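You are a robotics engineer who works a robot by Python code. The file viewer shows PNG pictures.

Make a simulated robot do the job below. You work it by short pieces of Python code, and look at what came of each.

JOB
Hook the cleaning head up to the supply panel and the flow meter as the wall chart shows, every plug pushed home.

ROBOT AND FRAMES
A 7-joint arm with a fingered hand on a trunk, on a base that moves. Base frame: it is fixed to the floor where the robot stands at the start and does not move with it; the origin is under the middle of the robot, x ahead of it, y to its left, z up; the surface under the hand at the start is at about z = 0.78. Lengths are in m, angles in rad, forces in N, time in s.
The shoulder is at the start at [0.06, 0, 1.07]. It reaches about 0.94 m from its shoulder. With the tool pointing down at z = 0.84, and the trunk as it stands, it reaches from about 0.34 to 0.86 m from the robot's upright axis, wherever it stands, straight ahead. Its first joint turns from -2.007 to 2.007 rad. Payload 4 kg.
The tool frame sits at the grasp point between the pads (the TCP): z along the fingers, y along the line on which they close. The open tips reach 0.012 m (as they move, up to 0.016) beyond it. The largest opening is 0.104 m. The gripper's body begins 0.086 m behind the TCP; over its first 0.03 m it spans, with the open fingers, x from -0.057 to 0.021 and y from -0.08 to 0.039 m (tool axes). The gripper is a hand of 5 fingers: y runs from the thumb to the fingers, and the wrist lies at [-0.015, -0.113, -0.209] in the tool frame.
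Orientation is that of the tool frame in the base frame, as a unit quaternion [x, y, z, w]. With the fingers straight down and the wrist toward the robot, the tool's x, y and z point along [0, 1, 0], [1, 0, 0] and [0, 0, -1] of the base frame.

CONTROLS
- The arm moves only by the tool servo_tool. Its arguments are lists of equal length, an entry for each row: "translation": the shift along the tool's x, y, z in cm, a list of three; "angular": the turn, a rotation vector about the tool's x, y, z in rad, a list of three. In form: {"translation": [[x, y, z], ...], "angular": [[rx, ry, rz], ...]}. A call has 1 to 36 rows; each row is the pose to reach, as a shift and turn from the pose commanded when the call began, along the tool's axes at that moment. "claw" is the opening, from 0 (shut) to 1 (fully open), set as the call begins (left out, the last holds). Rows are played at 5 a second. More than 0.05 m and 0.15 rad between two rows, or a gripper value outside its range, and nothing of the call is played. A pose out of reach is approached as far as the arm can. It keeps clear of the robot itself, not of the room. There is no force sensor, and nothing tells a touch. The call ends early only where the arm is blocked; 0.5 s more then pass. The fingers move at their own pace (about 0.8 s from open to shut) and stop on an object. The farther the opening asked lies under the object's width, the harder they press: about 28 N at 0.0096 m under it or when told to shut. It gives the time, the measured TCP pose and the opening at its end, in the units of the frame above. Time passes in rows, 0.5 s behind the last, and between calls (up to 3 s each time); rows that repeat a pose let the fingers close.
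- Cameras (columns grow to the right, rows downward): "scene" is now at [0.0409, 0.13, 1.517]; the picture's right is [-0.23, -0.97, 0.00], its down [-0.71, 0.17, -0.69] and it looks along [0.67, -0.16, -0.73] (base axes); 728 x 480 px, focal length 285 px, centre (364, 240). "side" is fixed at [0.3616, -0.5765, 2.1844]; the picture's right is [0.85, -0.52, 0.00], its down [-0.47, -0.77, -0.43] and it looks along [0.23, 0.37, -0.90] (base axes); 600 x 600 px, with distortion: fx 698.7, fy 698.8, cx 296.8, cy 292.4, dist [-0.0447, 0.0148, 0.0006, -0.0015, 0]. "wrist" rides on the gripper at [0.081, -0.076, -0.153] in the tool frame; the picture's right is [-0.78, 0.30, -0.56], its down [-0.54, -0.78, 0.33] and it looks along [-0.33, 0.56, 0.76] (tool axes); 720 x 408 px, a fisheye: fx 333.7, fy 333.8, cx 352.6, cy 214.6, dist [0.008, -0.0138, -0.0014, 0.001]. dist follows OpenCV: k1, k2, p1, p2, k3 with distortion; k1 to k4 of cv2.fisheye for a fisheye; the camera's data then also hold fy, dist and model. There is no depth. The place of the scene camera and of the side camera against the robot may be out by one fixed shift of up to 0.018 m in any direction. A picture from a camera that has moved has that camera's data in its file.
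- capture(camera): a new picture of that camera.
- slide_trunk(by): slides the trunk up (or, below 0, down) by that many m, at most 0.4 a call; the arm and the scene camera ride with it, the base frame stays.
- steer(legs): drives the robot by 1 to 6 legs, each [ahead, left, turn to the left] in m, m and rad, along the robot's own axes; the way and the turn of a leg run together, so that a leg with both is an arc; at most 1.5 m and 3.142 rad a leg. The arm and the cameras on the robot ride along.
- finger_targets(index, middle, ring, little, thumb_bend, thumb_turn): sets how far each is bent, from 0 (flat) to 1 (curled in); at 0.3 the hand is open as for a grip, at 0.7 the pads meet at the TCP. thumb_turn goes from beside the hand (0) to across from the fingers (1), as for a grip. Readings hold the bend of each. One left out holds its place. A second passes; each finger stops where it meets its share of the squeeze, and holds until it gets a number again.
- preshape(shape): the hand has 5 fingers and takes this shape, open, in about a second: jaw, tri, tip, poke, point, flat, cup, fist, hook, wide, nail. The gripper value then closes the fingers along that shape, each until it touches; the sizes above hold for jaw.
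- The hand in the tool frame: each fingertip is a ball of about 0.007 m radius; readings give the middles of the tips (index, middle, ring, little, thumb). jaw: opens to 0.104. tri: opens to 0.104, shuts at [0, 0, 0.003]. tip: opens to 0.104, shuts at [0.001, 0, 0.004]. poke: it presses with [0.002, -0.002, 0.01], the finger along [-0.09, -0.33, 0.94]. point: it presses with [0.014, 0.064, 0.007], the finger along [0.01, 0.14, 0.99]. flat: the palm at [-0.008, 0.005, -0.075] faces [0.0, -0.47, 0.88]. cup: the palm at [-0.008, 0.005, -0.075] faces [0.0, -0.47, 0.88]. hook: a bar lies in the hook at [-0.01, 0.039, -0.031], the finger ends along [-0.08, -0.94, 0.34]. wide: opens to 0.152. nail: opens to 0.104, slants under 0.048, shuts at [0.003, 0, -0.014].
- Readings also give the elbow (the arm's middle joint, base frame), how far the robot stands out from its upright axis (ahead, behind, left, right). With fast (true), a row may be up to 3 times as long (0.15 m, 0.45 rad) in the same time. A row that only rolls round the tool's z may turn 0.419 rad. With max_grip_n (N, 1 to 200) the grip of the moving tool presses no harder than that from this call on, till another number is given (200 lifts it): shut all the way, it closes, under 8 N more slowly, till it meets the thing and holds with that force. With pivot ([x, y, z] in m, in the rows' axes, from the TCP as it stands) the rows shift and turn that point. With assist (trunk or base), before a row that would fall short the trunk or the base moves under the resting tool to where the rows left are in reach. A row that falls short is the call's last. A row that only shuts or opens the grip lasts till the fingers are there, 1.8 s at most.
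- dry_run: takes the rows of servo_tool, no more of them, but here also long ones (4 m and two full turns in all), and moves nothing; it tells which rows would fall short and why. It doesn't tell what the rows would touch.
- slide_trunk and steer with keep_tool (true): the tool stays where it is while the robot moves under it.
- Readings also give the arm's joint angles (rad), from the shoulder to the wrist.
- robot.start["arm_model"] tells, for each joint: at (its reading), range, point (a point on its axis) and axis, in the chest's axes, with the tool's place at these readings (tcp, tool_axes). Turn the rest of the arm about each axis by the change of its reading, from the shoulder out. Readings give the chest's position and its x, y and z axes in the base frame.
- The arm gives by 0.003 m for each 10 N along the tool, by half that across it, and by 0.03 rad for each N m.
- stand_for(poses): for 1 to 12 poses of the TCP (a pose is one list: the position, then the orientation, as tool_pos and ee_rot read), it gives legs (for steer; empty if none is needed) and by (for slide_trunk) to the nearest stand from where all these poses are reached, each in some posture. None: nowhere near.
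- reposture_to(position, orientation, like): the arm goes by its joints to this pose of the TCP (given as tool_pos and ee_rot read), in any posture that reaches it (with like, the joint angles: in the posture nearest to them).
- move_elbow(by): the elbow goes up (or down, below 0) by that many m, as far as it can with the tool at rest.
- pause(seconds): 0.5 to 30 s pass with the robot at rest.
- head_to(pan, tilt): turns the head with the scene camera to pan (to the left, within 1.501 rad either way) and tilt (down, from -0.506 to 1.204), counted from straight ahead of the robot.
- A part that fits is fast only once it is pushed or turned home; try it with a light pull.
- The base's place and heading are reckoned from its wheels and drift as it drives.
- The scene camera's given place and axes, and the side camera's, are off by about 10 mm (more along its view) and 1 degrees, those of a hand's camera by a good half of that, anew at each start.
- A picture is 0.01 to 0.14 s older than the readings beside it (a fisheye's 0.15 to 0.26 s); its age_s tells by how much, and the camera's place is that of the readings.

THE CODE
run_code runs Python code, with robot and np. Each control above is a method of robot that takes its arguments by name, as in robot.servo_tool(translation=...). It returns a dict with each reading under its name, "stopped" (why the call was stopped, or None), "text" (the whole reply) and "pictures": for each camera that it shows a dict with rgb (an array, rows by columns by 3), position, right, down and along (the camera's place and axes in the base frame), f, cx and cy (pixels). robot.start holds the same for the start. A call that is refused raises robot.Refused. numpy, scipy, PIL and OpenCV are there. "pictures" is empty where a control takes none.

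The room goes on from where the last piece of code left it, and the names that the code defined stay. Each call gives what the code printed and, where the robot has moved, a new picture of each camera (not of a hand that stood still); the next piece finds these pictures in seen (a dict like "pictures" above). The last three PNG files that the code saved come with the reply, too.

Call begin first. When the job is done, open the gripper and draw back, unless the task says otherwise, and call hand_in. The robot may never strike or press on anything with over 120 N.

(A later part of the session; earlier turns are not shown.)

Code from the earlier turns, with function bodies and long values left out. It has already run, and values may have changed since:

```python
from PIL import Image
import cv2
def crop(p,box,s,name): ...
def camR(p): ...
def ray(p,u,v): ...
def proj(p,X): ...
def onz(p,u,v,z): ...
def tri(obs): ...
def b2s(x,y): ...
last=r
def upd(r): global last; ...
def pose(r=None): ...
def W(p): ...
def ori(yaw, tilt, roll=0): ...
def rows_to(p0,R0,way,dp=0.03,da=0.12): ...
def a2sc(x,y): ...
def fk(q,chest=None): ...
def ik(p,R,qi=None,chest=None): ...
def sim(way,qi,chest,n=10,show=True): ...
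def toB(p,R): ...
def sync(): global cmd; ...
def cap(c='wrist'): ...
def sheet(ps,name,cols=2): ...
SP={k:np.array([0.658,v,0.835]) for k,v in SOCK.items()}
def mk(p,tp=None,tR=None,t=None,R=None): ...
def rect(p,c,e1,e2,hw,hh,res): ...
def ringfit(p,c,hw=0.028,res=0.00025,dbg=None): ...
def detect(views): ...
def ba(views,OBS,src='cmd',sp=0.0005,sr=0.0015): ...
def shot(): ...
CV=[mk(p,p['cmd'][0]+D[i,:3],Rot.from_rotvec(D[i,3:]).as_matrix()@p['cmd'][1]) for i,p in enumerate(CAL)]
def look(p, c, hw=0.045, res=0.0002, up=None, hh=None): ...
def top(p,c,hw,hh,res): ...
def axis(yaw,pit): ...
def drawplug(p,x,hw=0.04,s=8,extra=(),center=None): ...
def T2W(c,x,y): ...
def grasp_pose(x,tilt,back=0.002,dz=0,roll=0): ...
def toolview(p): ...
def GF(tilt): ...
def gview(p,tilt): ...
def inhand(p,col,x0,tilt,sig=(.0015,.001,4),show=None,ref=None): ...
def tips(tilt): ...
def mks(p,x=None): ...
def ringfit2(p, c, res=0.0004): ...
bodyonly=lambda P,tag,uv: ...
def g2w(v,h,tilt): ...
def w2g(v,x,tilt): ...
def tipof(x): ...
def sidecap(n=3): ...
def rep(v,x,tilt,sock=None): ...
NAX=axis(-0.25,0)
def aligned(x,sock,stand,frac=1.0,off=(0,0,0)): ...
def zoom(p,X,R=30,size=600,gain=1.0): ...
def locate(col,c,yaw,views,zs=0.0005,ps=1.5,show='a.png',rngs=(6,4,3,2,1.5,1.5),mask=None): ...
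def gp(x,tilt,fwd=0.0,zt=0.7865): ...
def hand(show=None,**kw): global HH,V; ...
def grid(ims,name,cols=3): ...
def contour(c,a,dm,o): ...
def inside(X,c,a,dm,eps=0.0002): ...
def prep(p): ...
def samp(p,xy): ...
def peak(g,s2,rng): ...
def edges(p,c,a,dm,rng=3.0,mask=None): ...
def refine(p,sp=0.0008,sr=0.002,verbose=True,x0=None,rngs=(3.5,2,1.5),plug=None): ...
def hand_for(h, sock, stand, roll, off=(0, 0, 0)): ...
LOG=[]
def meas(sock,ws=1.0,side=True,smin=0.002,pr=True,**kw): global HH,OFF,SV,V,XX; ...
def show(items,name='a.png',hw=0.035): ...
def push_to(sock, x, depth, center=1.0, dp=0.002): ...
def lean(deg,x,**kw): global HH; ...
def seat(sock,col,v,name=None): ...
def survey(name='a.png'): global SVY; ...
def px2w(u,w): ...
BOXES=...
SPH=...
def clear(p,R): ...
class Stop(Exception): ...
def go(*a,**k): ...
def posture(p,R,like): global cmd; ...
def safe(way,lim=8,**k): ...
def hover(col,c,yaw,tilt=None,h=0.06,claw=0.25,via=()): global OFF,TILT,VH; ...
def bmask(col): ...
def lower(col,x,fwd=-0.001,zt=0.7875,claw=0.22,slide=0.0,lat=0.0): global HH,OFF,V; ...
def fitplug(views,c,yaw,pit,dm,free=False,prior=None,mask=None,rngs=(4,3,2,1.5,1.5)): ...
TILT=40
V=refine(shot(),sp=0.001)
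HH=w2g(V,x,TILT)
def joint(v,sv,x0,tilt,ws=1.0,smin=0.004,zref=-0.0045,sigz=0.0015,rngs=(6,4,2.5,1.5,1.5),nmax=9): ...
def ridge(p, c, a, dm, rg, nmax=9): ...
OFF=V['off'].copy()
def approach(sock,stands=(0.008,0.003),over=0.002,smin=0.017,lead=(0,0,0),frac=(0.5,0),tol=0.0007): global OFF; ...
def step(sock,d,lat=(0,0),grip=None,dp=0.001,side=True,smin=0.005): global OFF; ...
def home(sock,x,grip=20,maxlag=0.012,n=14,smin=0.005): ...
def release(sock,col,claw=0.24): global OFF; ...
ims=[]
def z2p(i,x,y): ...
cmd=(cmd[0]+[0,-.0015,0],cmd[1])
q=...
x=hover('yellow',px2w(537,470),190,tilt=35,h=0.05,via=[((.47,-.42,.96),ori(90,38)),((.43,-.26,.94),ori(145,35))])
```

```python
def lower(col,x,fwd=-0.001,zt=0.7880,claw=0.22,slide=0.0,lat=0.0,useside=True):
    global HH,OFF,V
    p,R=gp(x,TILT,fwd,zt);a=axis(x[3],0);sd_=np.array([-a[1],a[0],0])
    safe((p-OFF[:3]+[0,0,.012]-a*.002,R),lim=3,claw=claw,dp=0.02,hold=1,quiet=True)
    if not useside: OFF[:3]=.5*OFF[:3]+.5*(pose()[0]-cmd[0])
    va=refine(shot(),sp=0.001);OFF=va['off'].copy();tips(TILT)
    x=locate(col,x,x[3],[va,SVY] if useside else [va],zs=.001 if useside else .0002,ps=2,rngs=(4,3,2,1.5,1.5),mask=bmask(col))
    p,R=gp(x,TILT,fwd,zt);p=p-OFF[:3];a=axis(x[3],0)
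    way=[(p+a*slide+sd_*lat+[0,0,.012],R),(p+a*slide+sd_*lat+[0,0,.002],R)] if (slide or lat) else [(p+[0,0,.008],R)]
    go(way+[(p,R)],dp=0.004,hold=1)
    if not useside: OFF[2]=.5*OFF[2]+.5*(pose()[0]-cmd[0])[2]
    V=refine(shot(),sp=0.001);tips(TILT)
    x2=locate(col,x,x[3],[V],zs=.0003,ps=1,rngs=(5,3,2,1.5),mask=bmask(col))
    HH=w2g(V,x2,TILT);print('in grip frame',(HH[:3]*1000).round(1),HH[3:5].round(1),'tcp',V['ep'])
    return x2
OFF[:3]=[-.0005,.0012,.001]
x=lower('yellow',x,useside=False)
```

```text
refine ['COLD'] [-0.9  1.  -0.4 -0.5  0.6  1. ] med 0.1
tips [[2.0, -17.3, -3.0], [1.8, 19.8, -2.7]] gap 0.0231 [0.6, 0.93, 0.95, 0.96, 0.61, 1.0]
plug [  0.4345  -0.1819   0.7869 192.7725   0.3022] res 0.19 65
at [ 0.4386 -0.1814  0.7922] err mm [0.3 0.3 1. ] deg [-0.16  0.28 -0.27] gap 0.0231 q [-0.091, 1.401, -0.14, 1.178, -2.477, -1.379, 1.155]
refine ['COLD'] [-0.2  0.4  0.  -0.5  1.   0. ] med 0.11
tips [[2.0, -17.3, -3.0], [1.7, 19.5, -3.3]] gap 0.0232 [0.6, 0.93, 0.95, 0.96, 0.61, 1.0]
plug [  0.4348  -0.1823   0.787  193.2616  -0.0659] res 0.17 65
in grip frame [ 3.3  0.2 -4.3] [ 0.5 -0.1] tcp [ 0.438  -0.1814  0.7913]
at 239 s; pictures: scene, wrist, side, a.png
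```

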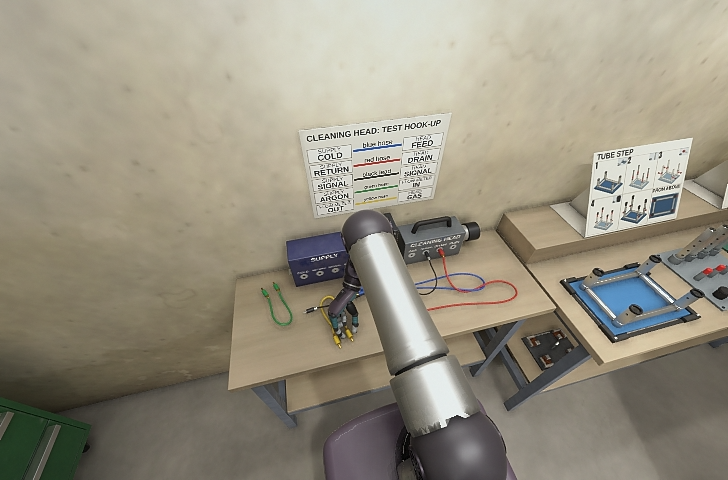

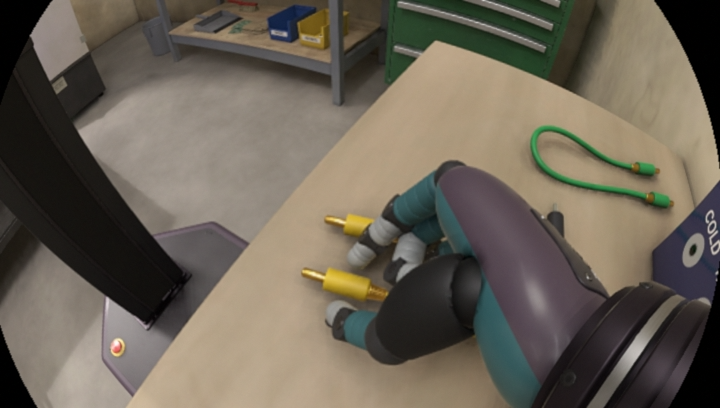

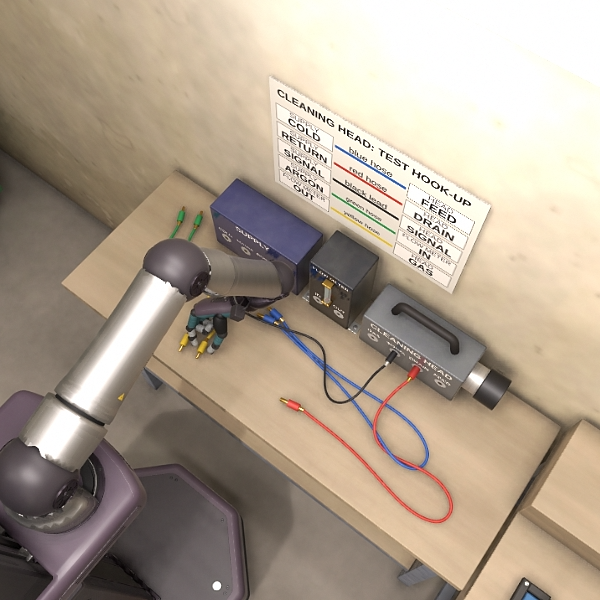

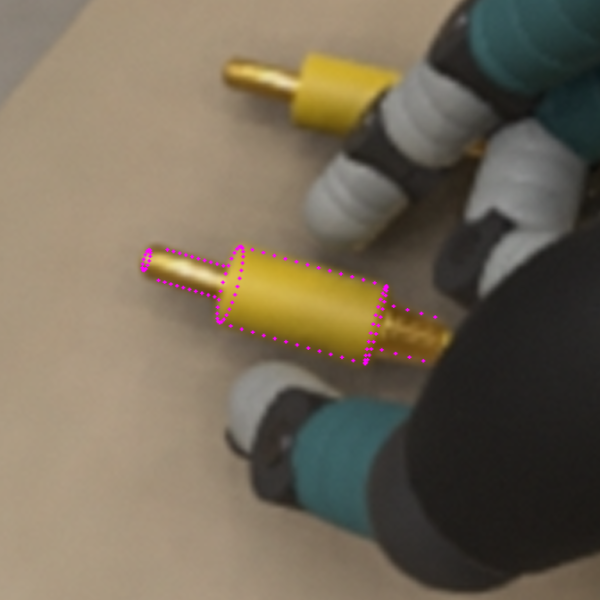

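```python
def close(f=13):
    go((cmd[0],None),claw=0.0,max_grip_n=5,hold=3,quiet=True)
    go([(cmd[0],None),(cmd[0],None),(cmd[0]+[0,0,.004],None),(cmd[0]+[0,0,.012],None)],claw=0.0,max_grip_n=f,dp=0.004,quiet=True);tips(TILT)
close(14)
safe([(cmd[0]+[0,0,.05],None),((.46,-.16,.92),ori(165,35)),((.49,-.11,1.0),ori(125,35))],dp=0.02,da=0.1,hold=1)
im=hand();sv=mks(cap('side'));sc_=cap('scene')
Image.fromarray(np.hstack([im,zoom(sv,(.52,-.13,.85),90),zoom(sc_,(.52,-.13,.87),60)])).save('a.png')
```

```text
tips [[3.3, -10.6, -2.8], [3.0, 12.1, -2.2]] gap 0.0069 [0.66, 1.0, 1.0, 1.0, 0.68, 1.0]
at [ 0.4899 -0.1098  1.0001] err mm [-0.1  0.2  0.1] deg [-0.06  0.39 -0.11] gap 0.0065 q [-0.061, 0.702, -0.131, 1.874, -1.768, -0.923, 1.607]
c(grip) [ 3.7  1.2 -3.3] yaw,pit(grip) [-2.6 11.6] | W yaw,pit [122.5  11.6]
tips [[3.3, -10.6, -2.8], [4.3, 12.1, -1.5]] gap 0.0073 [0.66, 1.0, 1.0, 1.0, 0.67, 1.0]
at 248 s; pictures: scene, wrist, side, a.png
```

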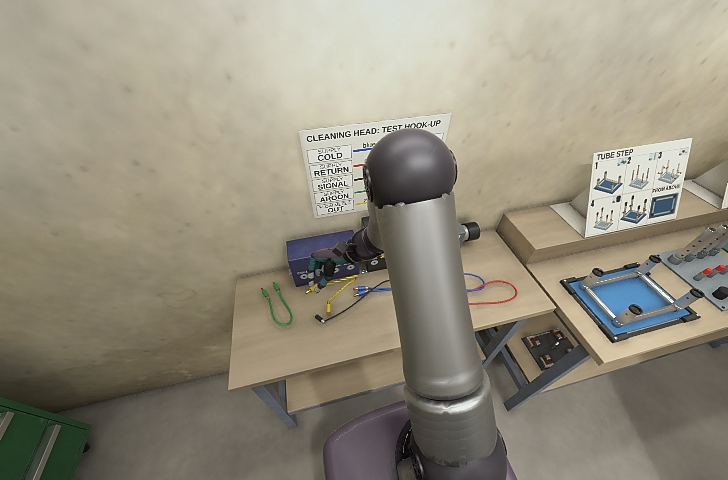

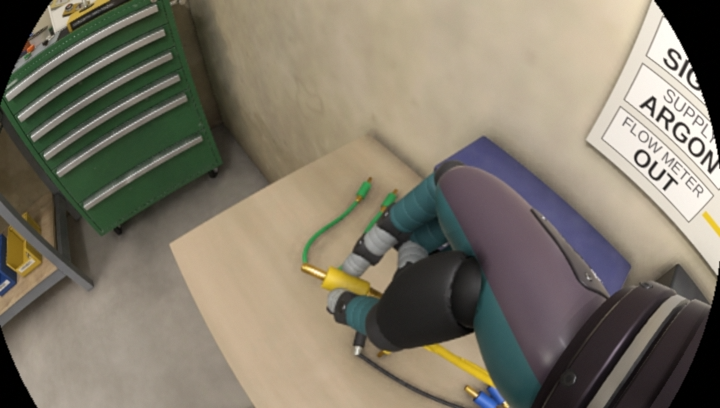

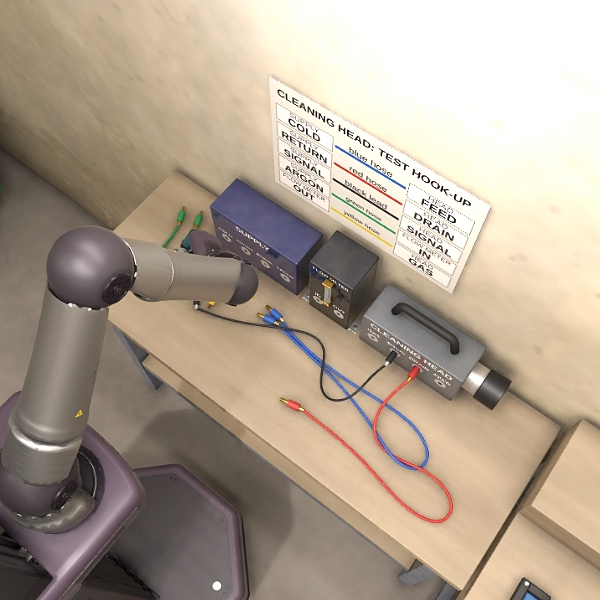

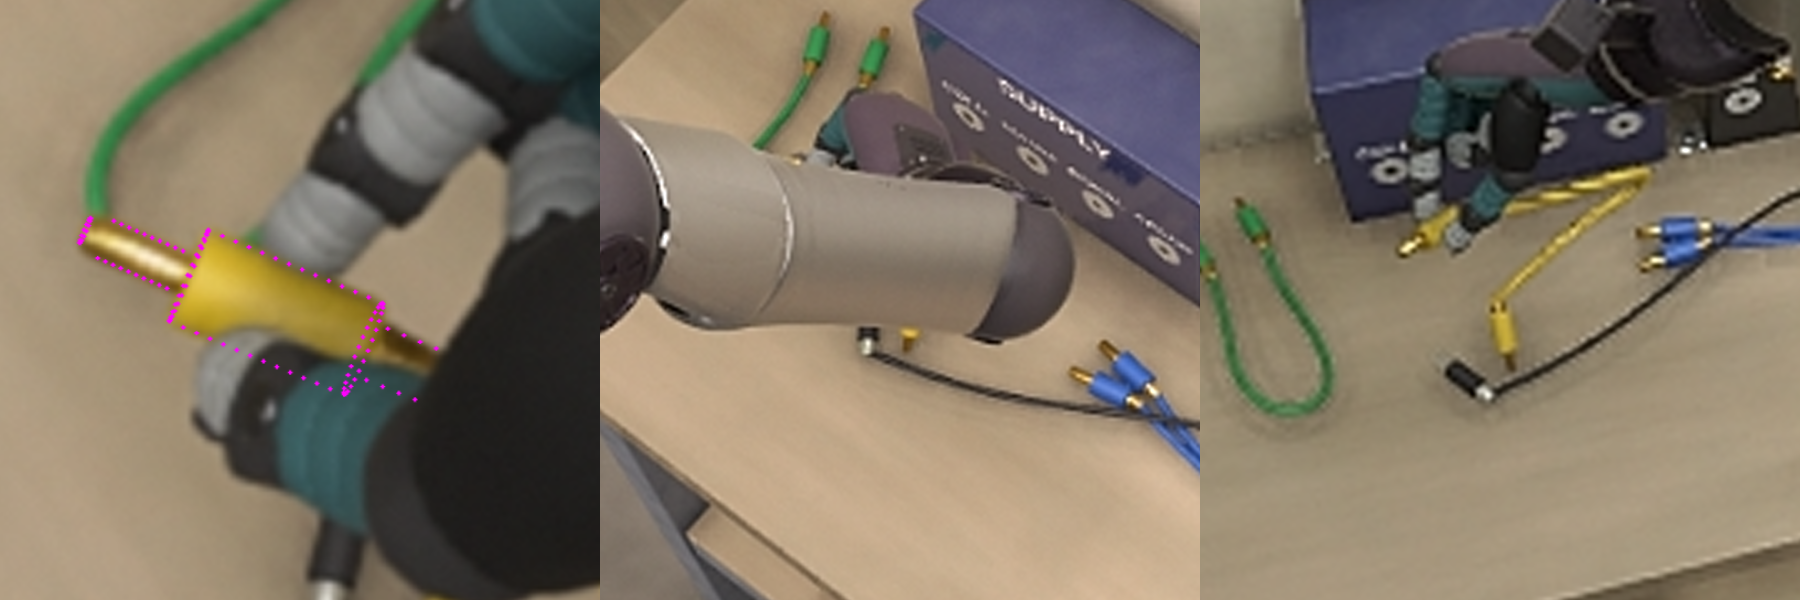

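```python
safe([((.45,.02,1.0),ori(100,30)),((.41,.125,.98),ori(90,25))],dp=0.03,da=0.1,hold=1)
im=hand();sv=mks(cap('side'));sc_=cap('scene')
Image.fromarray(np.hstack([im,zoom(sv,(.43,.06,.85),90),zoom(sc_,(.43,.06,.87),70)])).save('a.png')
```

```text
at [0.4093 0.1243 0.9815] err mm [-0.7 -0.7  1.5] deg [ 0.09 -0.11  0.21] gap 0.0063 q [-1.281, 0.682, -0.473, 2.03, 0.175, -0.218, 0.965]
c(grip) [ 4.3  1.8 -3.2] yaw,pit(grip) [-6.9  4.1] | W yaw,pit [83.2 -5.8]
tips [[3.0, -10.3, -2.5], [3.9, 13.3, -1.5]] gap 0.0063 [0.66, 1.0, 1.0, 1.0, 0.67, 1.0]
at 255 s; pictures: scene, wrist, side, a.png
```

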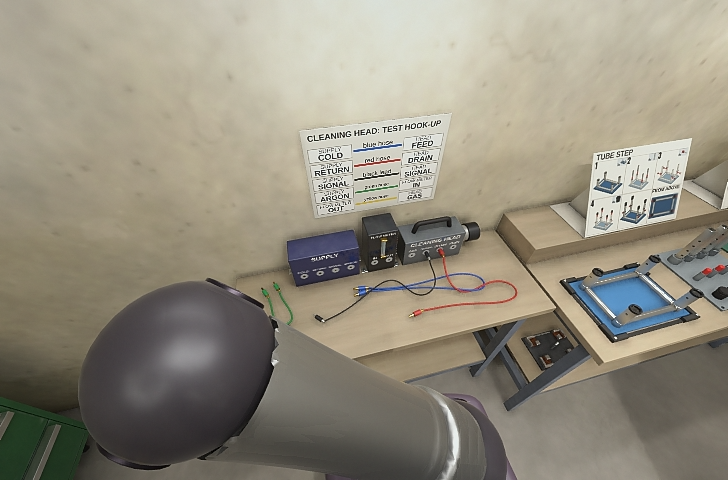

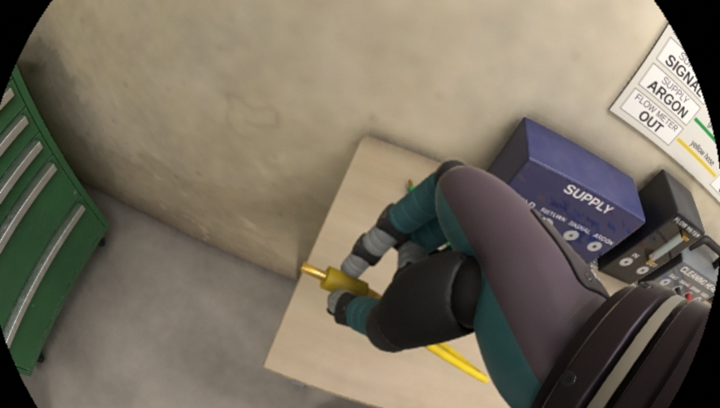

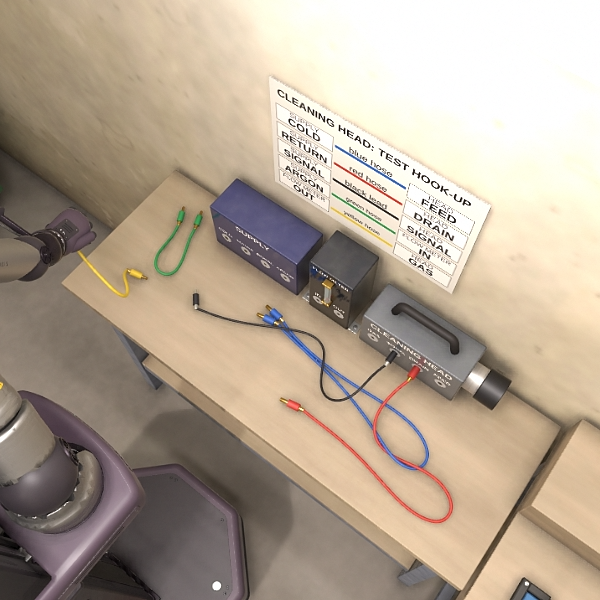

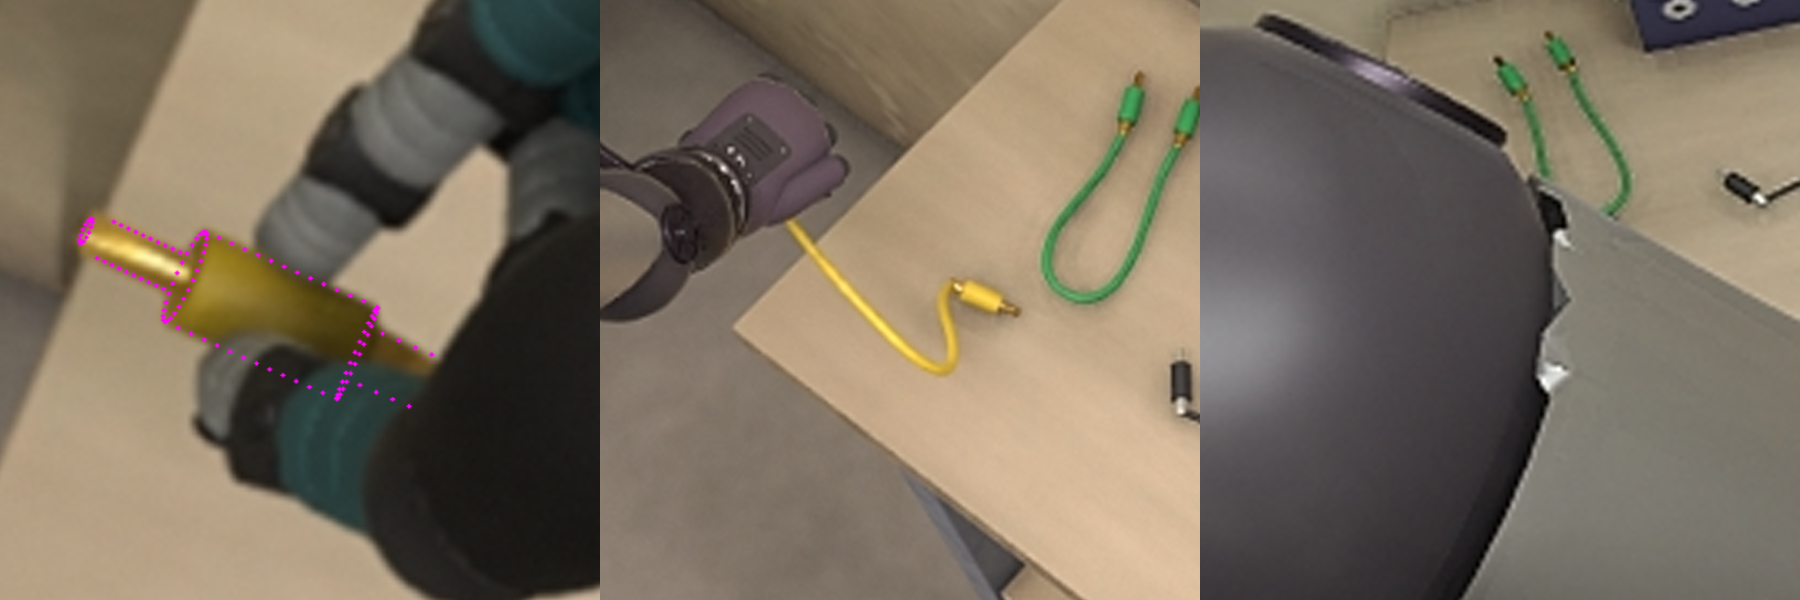

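```python
safe([((.405,.19,1.05),ori(90,25))],dp=0.02,hold=3)
s0=mks(cap('side'))
safe([((.405,.17,.995),ori(90,25)),((.405,.09,.90),ori(90,25))],dp=0.015,hold=1)
s1=mks(cap('side'));im=hand()
Image.fromarray(np.hstack([im,zoom(s0,(.43,.06,.85),90),zoom(s1,(.43,.06,.85),90)])).save('a.png')
```

```text
at [0.4055 0.191  1.0506] err mm [0.5 1.  0.6] deg [ 0.14 -0.19  0.09] gap 0.0063 q [-1.534, 0.651, -0.7, 1.854, 0.271, 0.077, 0.965]
at [0.4041 0.0918 0.9009] err mm [-0.9  1.8  0.9] deg [ 0.14 -0.19  0.09] gap 0.0063 q [-1.178, 0.88, -0.389, 2.075, 0.101, -0.473, 1.061]
c(grip) [ 5.3  1.1 -4.2] yaw,pit(grip) [-11.4   4.7] | W yaw,pit [78.8 -5.1]
tips [[2.8, -10.5, -2.8], [4.4, 12.5, -0.6]] gap 0.0057 [0.66, 1.0, 1.0, 1.0, 0.68, 1.0]
at 263 s; pictures: scene, wrist, side, a.png
```

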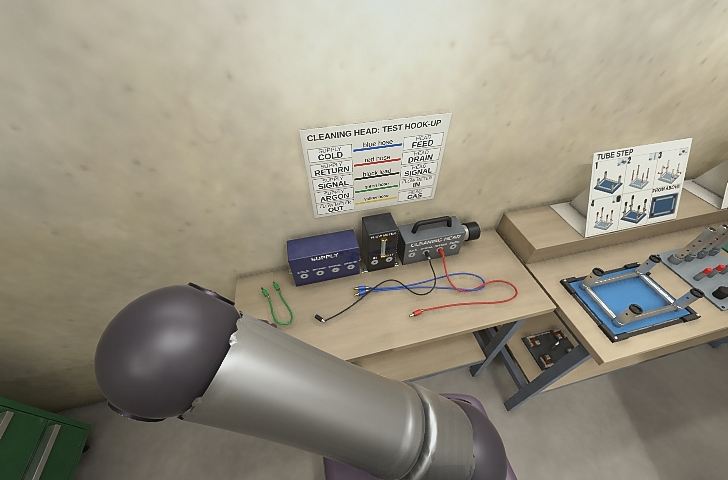

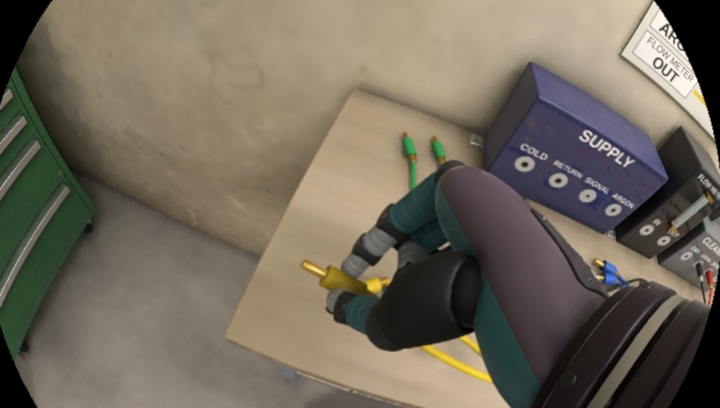

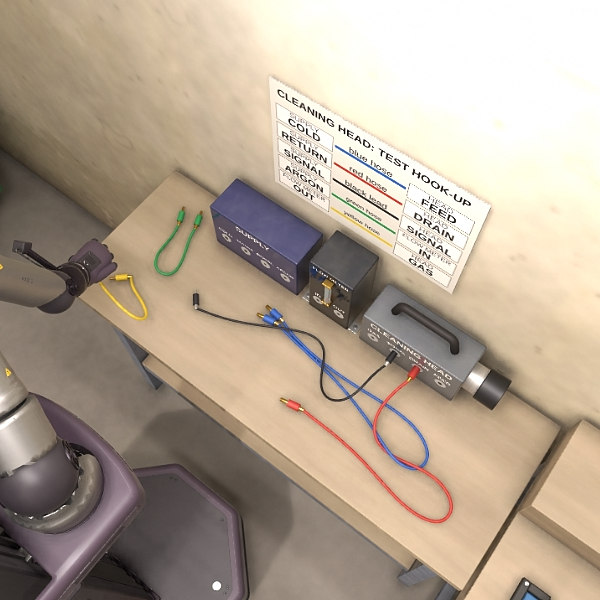

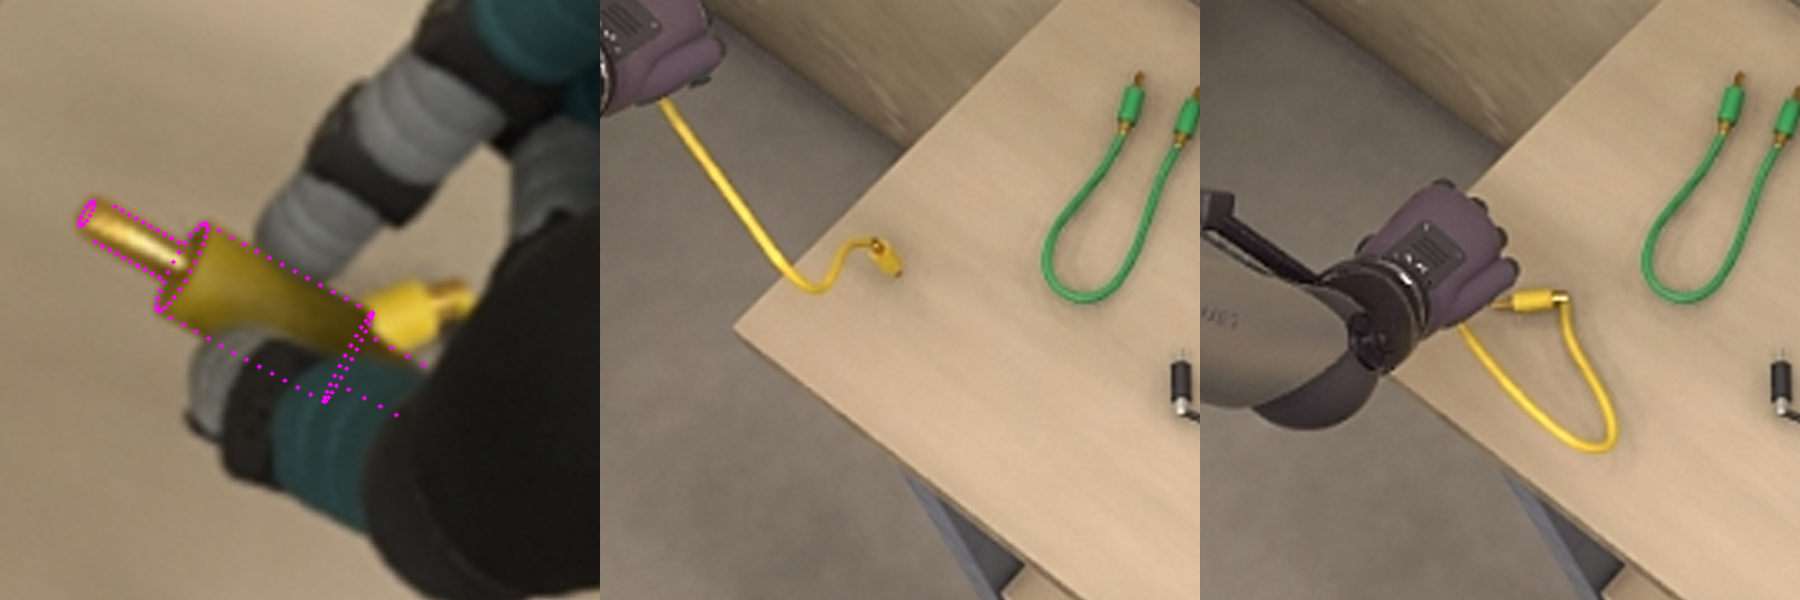

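```python
safe([((.398,.045,.83),ori(90,22)),((.396,.035,.80),ori(90,22))],lim=0,dp=0.012,quiet=True)
go(((.396,.035,.7935),None),dp=0.003,hold=1)
go((cmd[0],None),claw=0.22,max_grip_n=200,hold=4)
go((cmd[0]+[0,0,.05],None),dp=0.015)
safe([((.43,-.05,.90),ori(90,38)),((.47,-.33,.96),ori(80,40)),((.50,-.55,.96),ori(65,40))],dp=0.035)
survey()
```

```text
at [0.3975 0.0351 0.7955] err mm [1.5 0.1 2. ] deg [0.12 0.29 0.16] gap 0.0058 q [-1.089, 1.201, -0.335, 2.042, 0.106, -0.721, 1.086]
at [0.3977 0.035  0.7952] err mm [1.7 0.  1.7] deg [0.12 0.29 0.16] gap 0.0215 q [-1.089, 1.203, -0.335, 2.042, 0.106, -0.721, 1.086]
at [0.396  0.035  0.8443] err mm [0.  0.  0.8] deg [-0.04  0.34  0.08] gap 0.0215 q [-1.11, 1.044, -0.374, 2.126, 0.058, -0.649, 1.087]
at [ 0.5006 -0.5498  0.9598] err mm [ 0.6  0.2 -0.2] deg [ 0.01  0.36 -0.07] gap 0.0215 q [0.339, 1.122, -0.824, 1.672, -1.222, -1.37, 1.763]
at 276 s; pictures: scene, wrist, side, a.png
```

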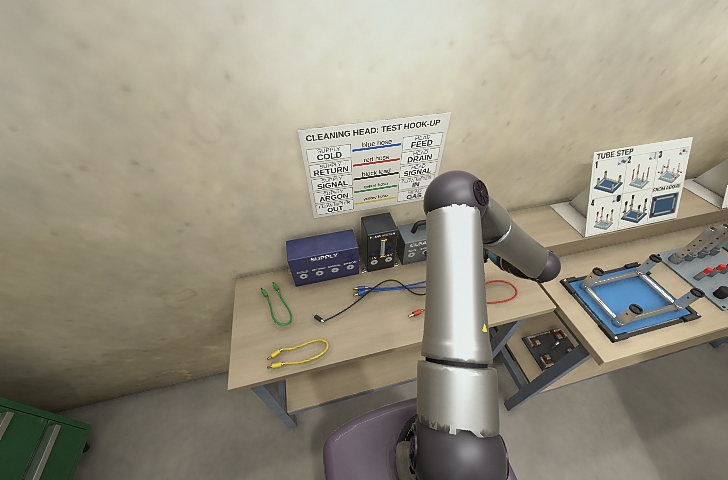

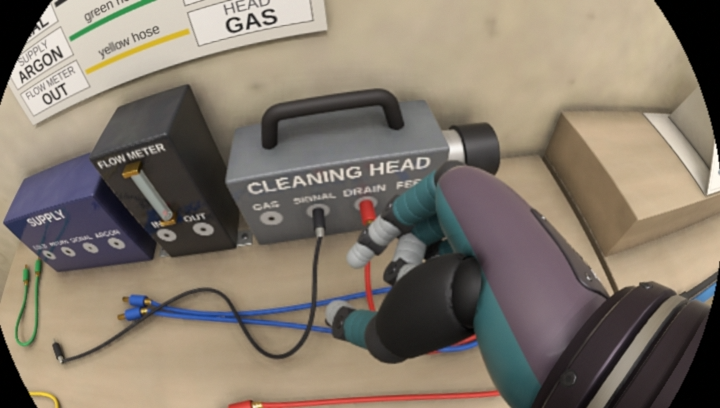

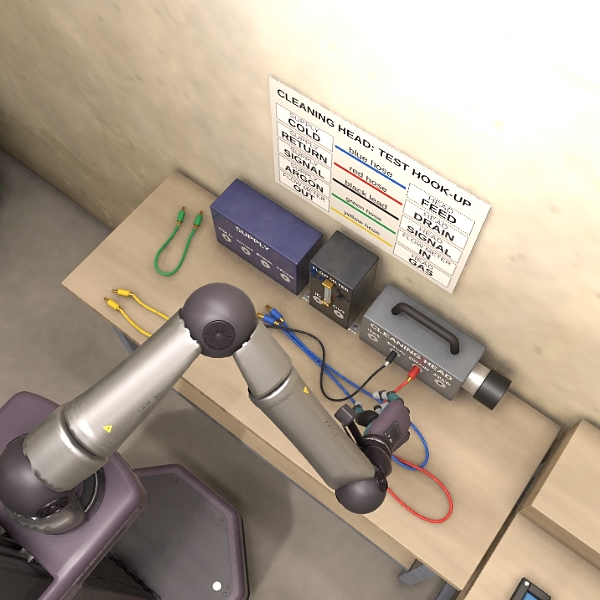

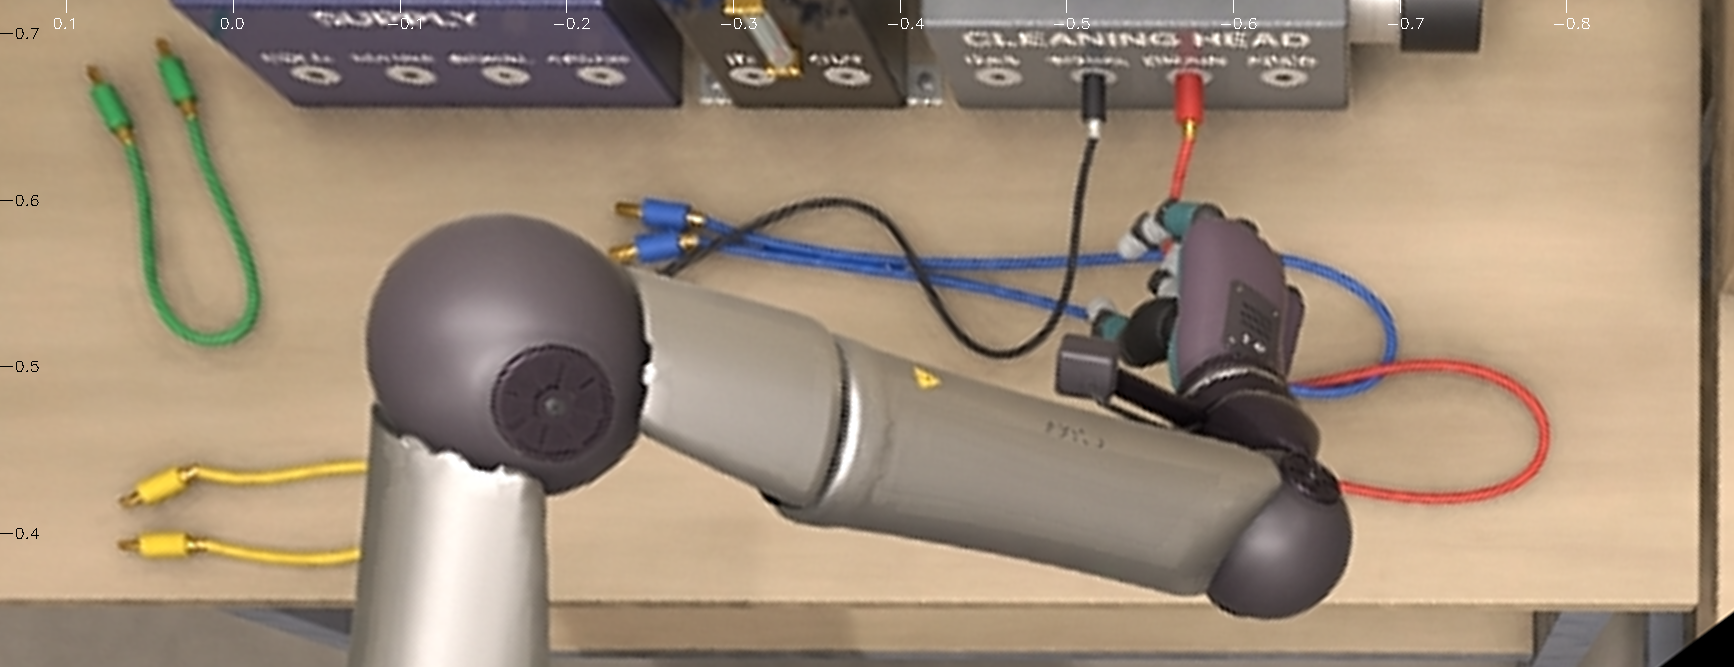

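```python
posture(cmd[0],cmd[1],[0.9,0.95,0,1.6,-1.7,-0.9,1.7])
survey('b.png')
c=onz(SVY,196,300,.787);print(c)
x=hover('black',c,38,tilt=40,via=[((.48,-.3,.94),ori(55,40))])
```

```text
path clearance 142.0
posture [ 0.92  0.9  -0.    1.67 -1.68 -0.84  1.69] [0.885, 0.904, -0.052, 1.672, -1.658, -0.871, 1.682] [-0.0004 -0.0013 -0.0008]
[ 0.5118 -0.099   0.787 ]
clear [229.  89. 122.  99.  98. 172.  80.  71.] [169.  29.  62.  39.  38. 112.  20.  11.]
at [ 0.4918 -0.1153  0.849 ] err mm [ 1.2  0.9 -0.2] deg [-0.07 -0.01  0.12] gap 0.0238 q [-0.175, 1.154, 0.349, 2.121, 0.649, -1.178, 0.71]
refine ['COLD', 'RETURN', 'SSIG', 'ARGON', 'IN', 'OUT'] [ 0.7  0.9 -0.  -1.3 -0.6  2. ] med 0.13
plug [ 0.5126 -0.0969  0.787  42.6256 -2.1927] res 0.08 64
at 284 s; pictures: scene, wrist, side, b.png, a.png
```

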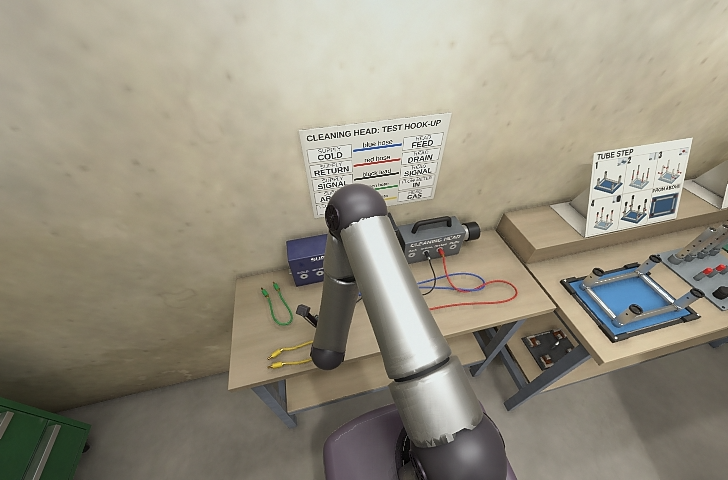

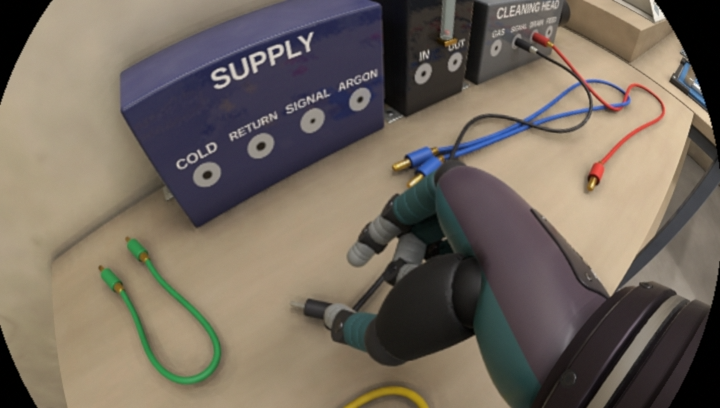

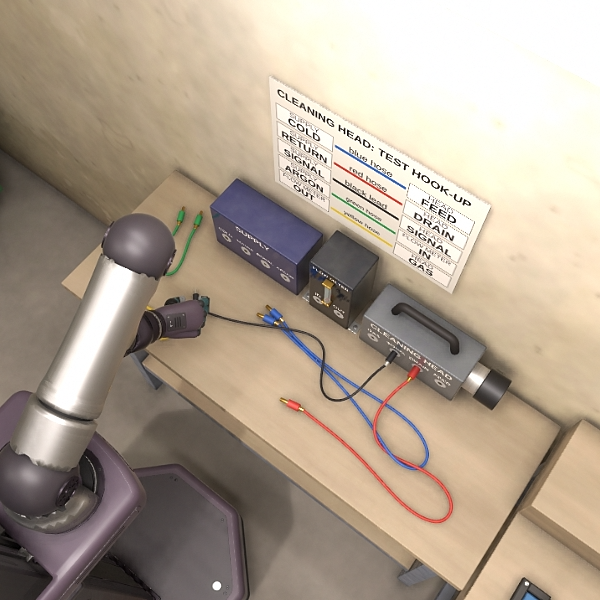

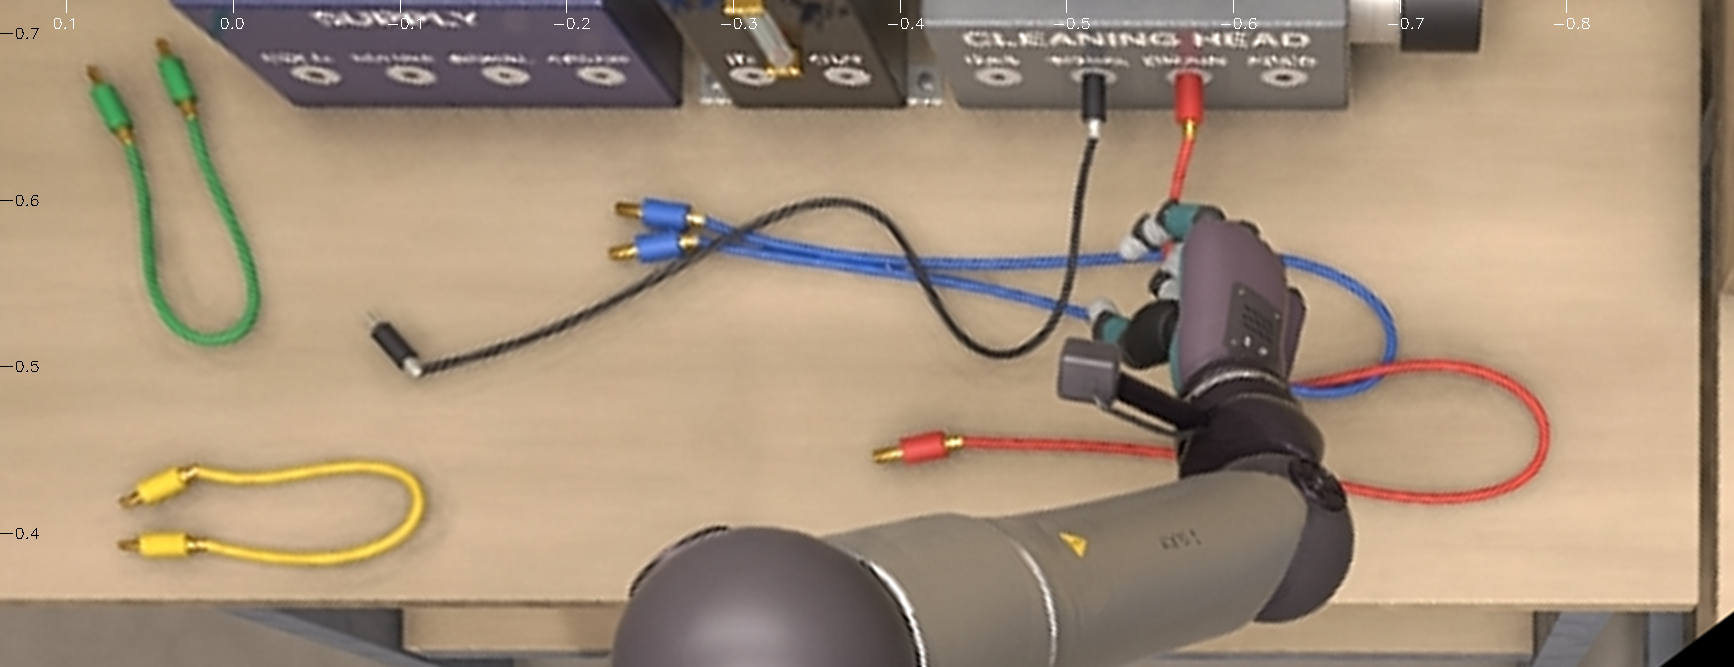

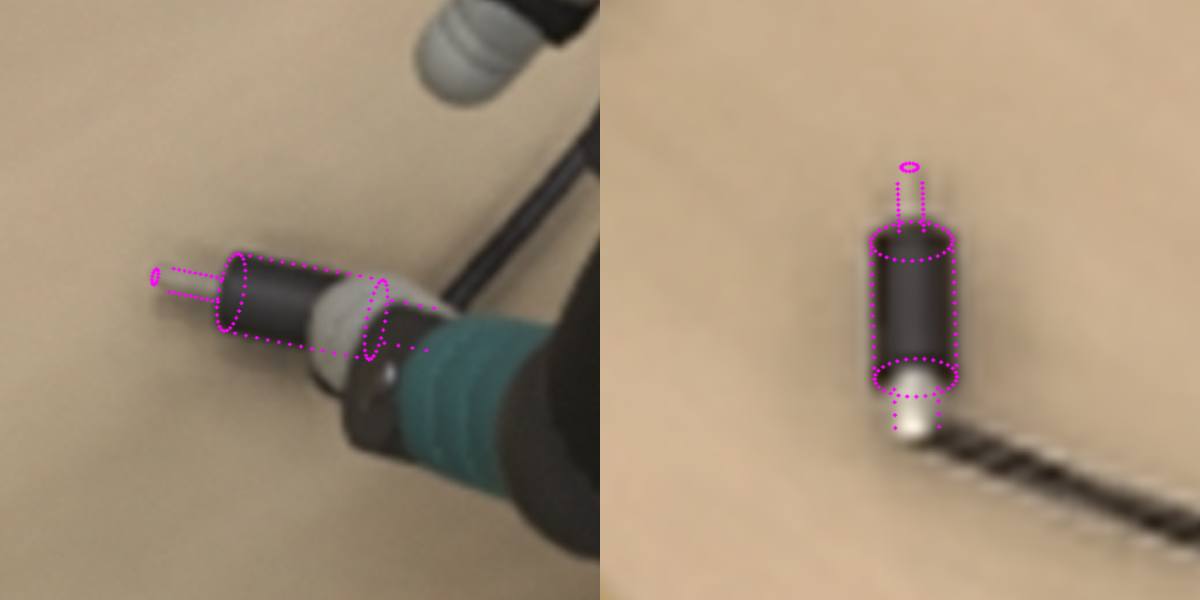

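```python
x=lower('black',x,fwd=-0.002)
close(13)
safe([(cmd[0]+[0,0,.04],None),((.45,-.09,.92),ori(50,40)),((.43,-.09,1.0),ori(55,40))],dp=0.025,hold=1)
im=hand();sv=mks(cap('side'));sc_=cap('scene')
Image.fromarray(np.hstack([im,zoom(sv,(.52,-.35,.80),110),zoom(sc_,(.52,-.33,.82),80)])).save('b.png')
```

```text
refine ['COLD', 'RETURN', 'SSIG', 'ARGON', 'IN', 'OUT'] [-0.1  0.5  0.1 -3.1 -1.3 -0.3] med 0.12
tips [[3.6, -19.3, -3.5], [1.8, 18.8, -2.5]] gap 0.0218 [0.6, 0.93, 0.95, 0.96, 0.61, 1.0]
plug [ 0.5125 -0.0969  0.7865 41.9092  1.0449] res 0.1 73
at [ 0.5106 -0.1024  0.7918] err mm [ 0.8 -1.9  1.2] deg [-0.23 -0.06  0.26] gap 0.0219 q [-0.195, 1.319, 0.3, 1.957, 0.538, -1.154, 0.709]
refine ['COLD', 'RETURN', 'SSIG', 'ARGON', 'IN', 'OUT'] [ 0.7  0.1  0.9 -3.9 -2.4  2. ] med 0.13
tips [[2.3, -18.0, -3.8], [2.4, 19.4, -2.1]] gap 0.0238 [0.61, 0.93, 0.95, 0.96, 0.61, 1.0]
plug [ 0.5128 -0.0967  0.7867 42.0977  0.3222] res 0.23 39
in grip frame [ 4.2  1.3 -4.8] [0.1 0.4] tcp [ 0.5105 -0.1005  0.7914]
tips [[3.2, -9.5, -3.0], [2.0, 12.3, -1.5]] gap 0.0066 [0.66, 1.0, 1.0, 1.0, 0.67, 1.0]
at [ 0.4298 -0.0895  1.0002] err mm [-0.2  0.5  0.2] deg [-0.18  0.43  0.05] gap 0.0067 q [-0.108, 0.55, 0.463, 2.471, 0.621, -0.878, 0.578]
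c(grip) [ 3.   1.8 -4.3] yaw,pit(grip) [1.7 0.2] | W yaw,pit [56.7  0.1]
tips [[3.2, -9.5, -3.0], [2.0, 12.3, -1.5]] gap 0.0067 [0.66, 1.0, 1.0, 1.0, 0.67, 1.0]
at 295 s; pictures: scene, wrist, side, a.png, b.png
```

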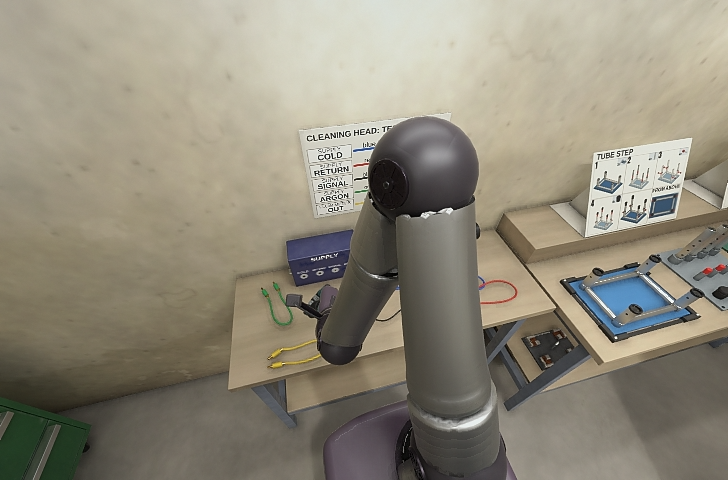

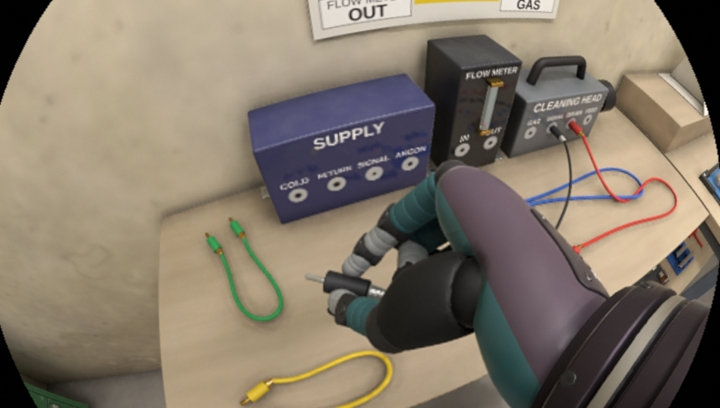

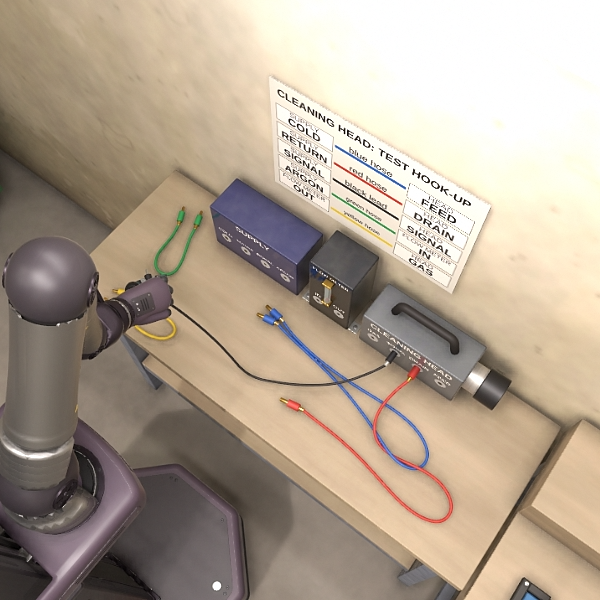

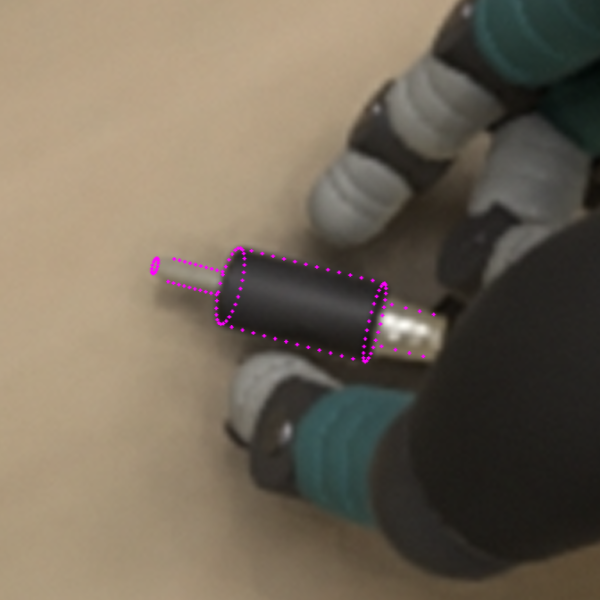

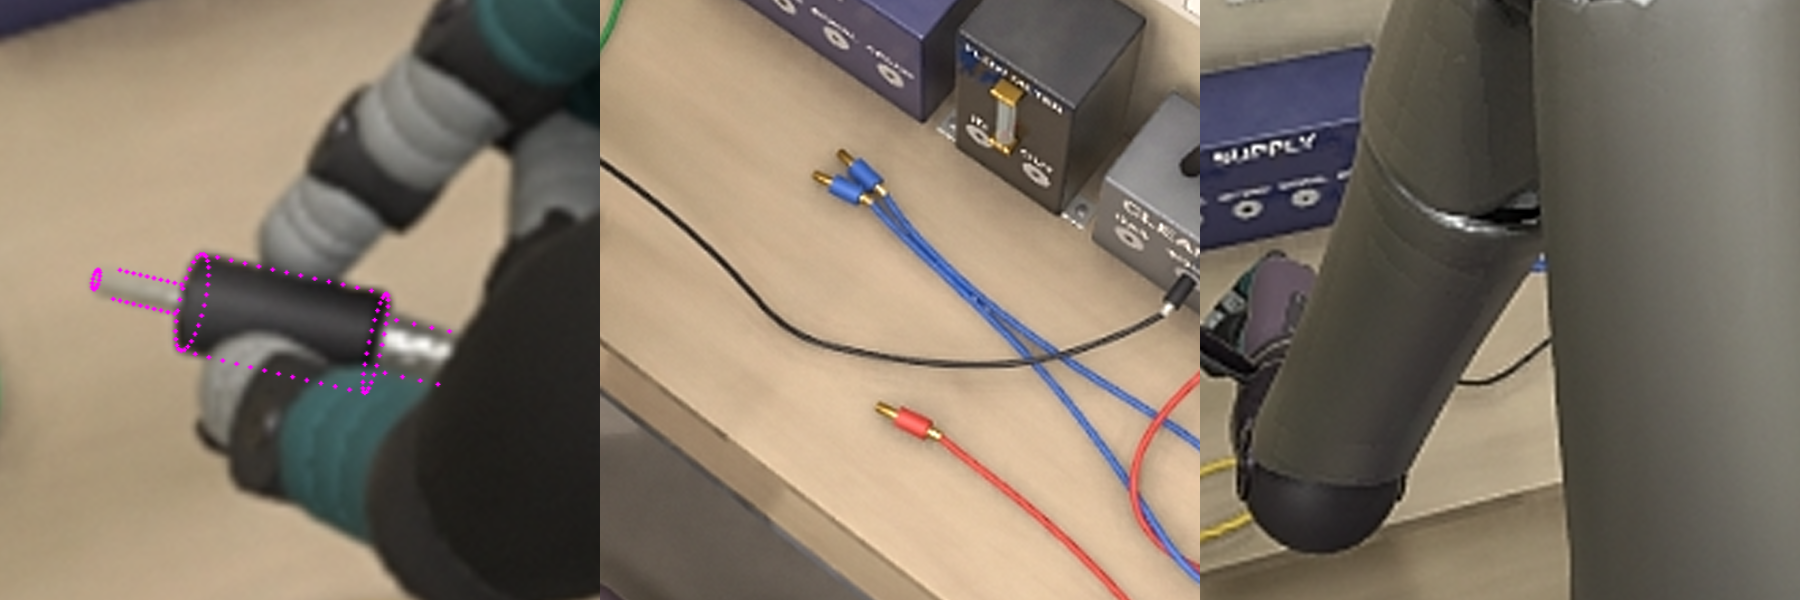

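```python
def bring(sock,via,roll=-8,smin=0.005,**k):
    global OFF
    OFF=np.zeros(6)
    p,R=hand_for(HH,sock,0.03,roll)
    safe(list(via)+[(p+[-.015,0,.015],R),(p,R)],dp=0.03,da=0.13,hold=1,**k);tips(TILT)
    x=meas(sock,smin=smin,sp=0.0015);OFF=V['off'].copy()
    safe(aligned(x,sock,0.015),lim=0,hold=1,quiet=True);x=meas(sock,smin=smin);OFF=V['off'].copy();print(last['clock'])
    show(LOG[-2:]);return x
x=bring('SSIG',[((.50,-.12,.94),ori(30,40))])
```

```text
at [ 0.5981 -0.1843  0.8396] err mm [ 1.6 -1.6 -0.4] deg [-0.04  0.1   0.19] gap 0.0076 q [-0.271, 1.274, 0.307, 1.557, 1.438, -1.248, 0.433]
tips [[3.2, -11.2, -3.2], [3.7, 12.7, -1.2]] gap 0.0076 [0.66, 1.0, 1.0, 1.0, 0.67, 1.0]
refine ['RETURN', 'SSIG', 'ARGON', 'IN', 'OUT', 'GAS'] [ 0.3 -0.7  0.4 -0.  -0.9  1.7] med 0.14
wrist:c(grip) [ 3.7  1.2 -4.4] yaw,pit(grip) [0.4 2.2] | W yaw,pit [-1.2  2.3] tip-sock [-29.1  -1.6   1.5]
both: c(grip) [ 3.7  1.  -4.7] yaw,pit(grip) [-0.9 -0.6] | W yaw,pit [-2.8 -0.3] tip-sock [-29.   -2.5   0. ]
refine ['RETURN', 'SSIG', 'ARGON', 'IN', 'OUT', 'GAS'] [-1.6 -1.   0.3  1.  -2.  -9. ] med 0.18
wrist:c(grip) [ 3.6  1.2 -4.1] yaw,pit(grip) [-1.2 -2. ] | W yaw,pit [-1.4 -1.3] tip-sock [-17.   -0.5  -0.1]
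both: c(grip) [ 3.6  1.3 -4. ] yaw,pit(grip) [-1.  -0.9] | W yaw,pit [-1.1 -0.3] tip-sock [-17.   -0.2   0.4]
298.7
at 299 s; pictures: scene, wrist, side, a.png
```

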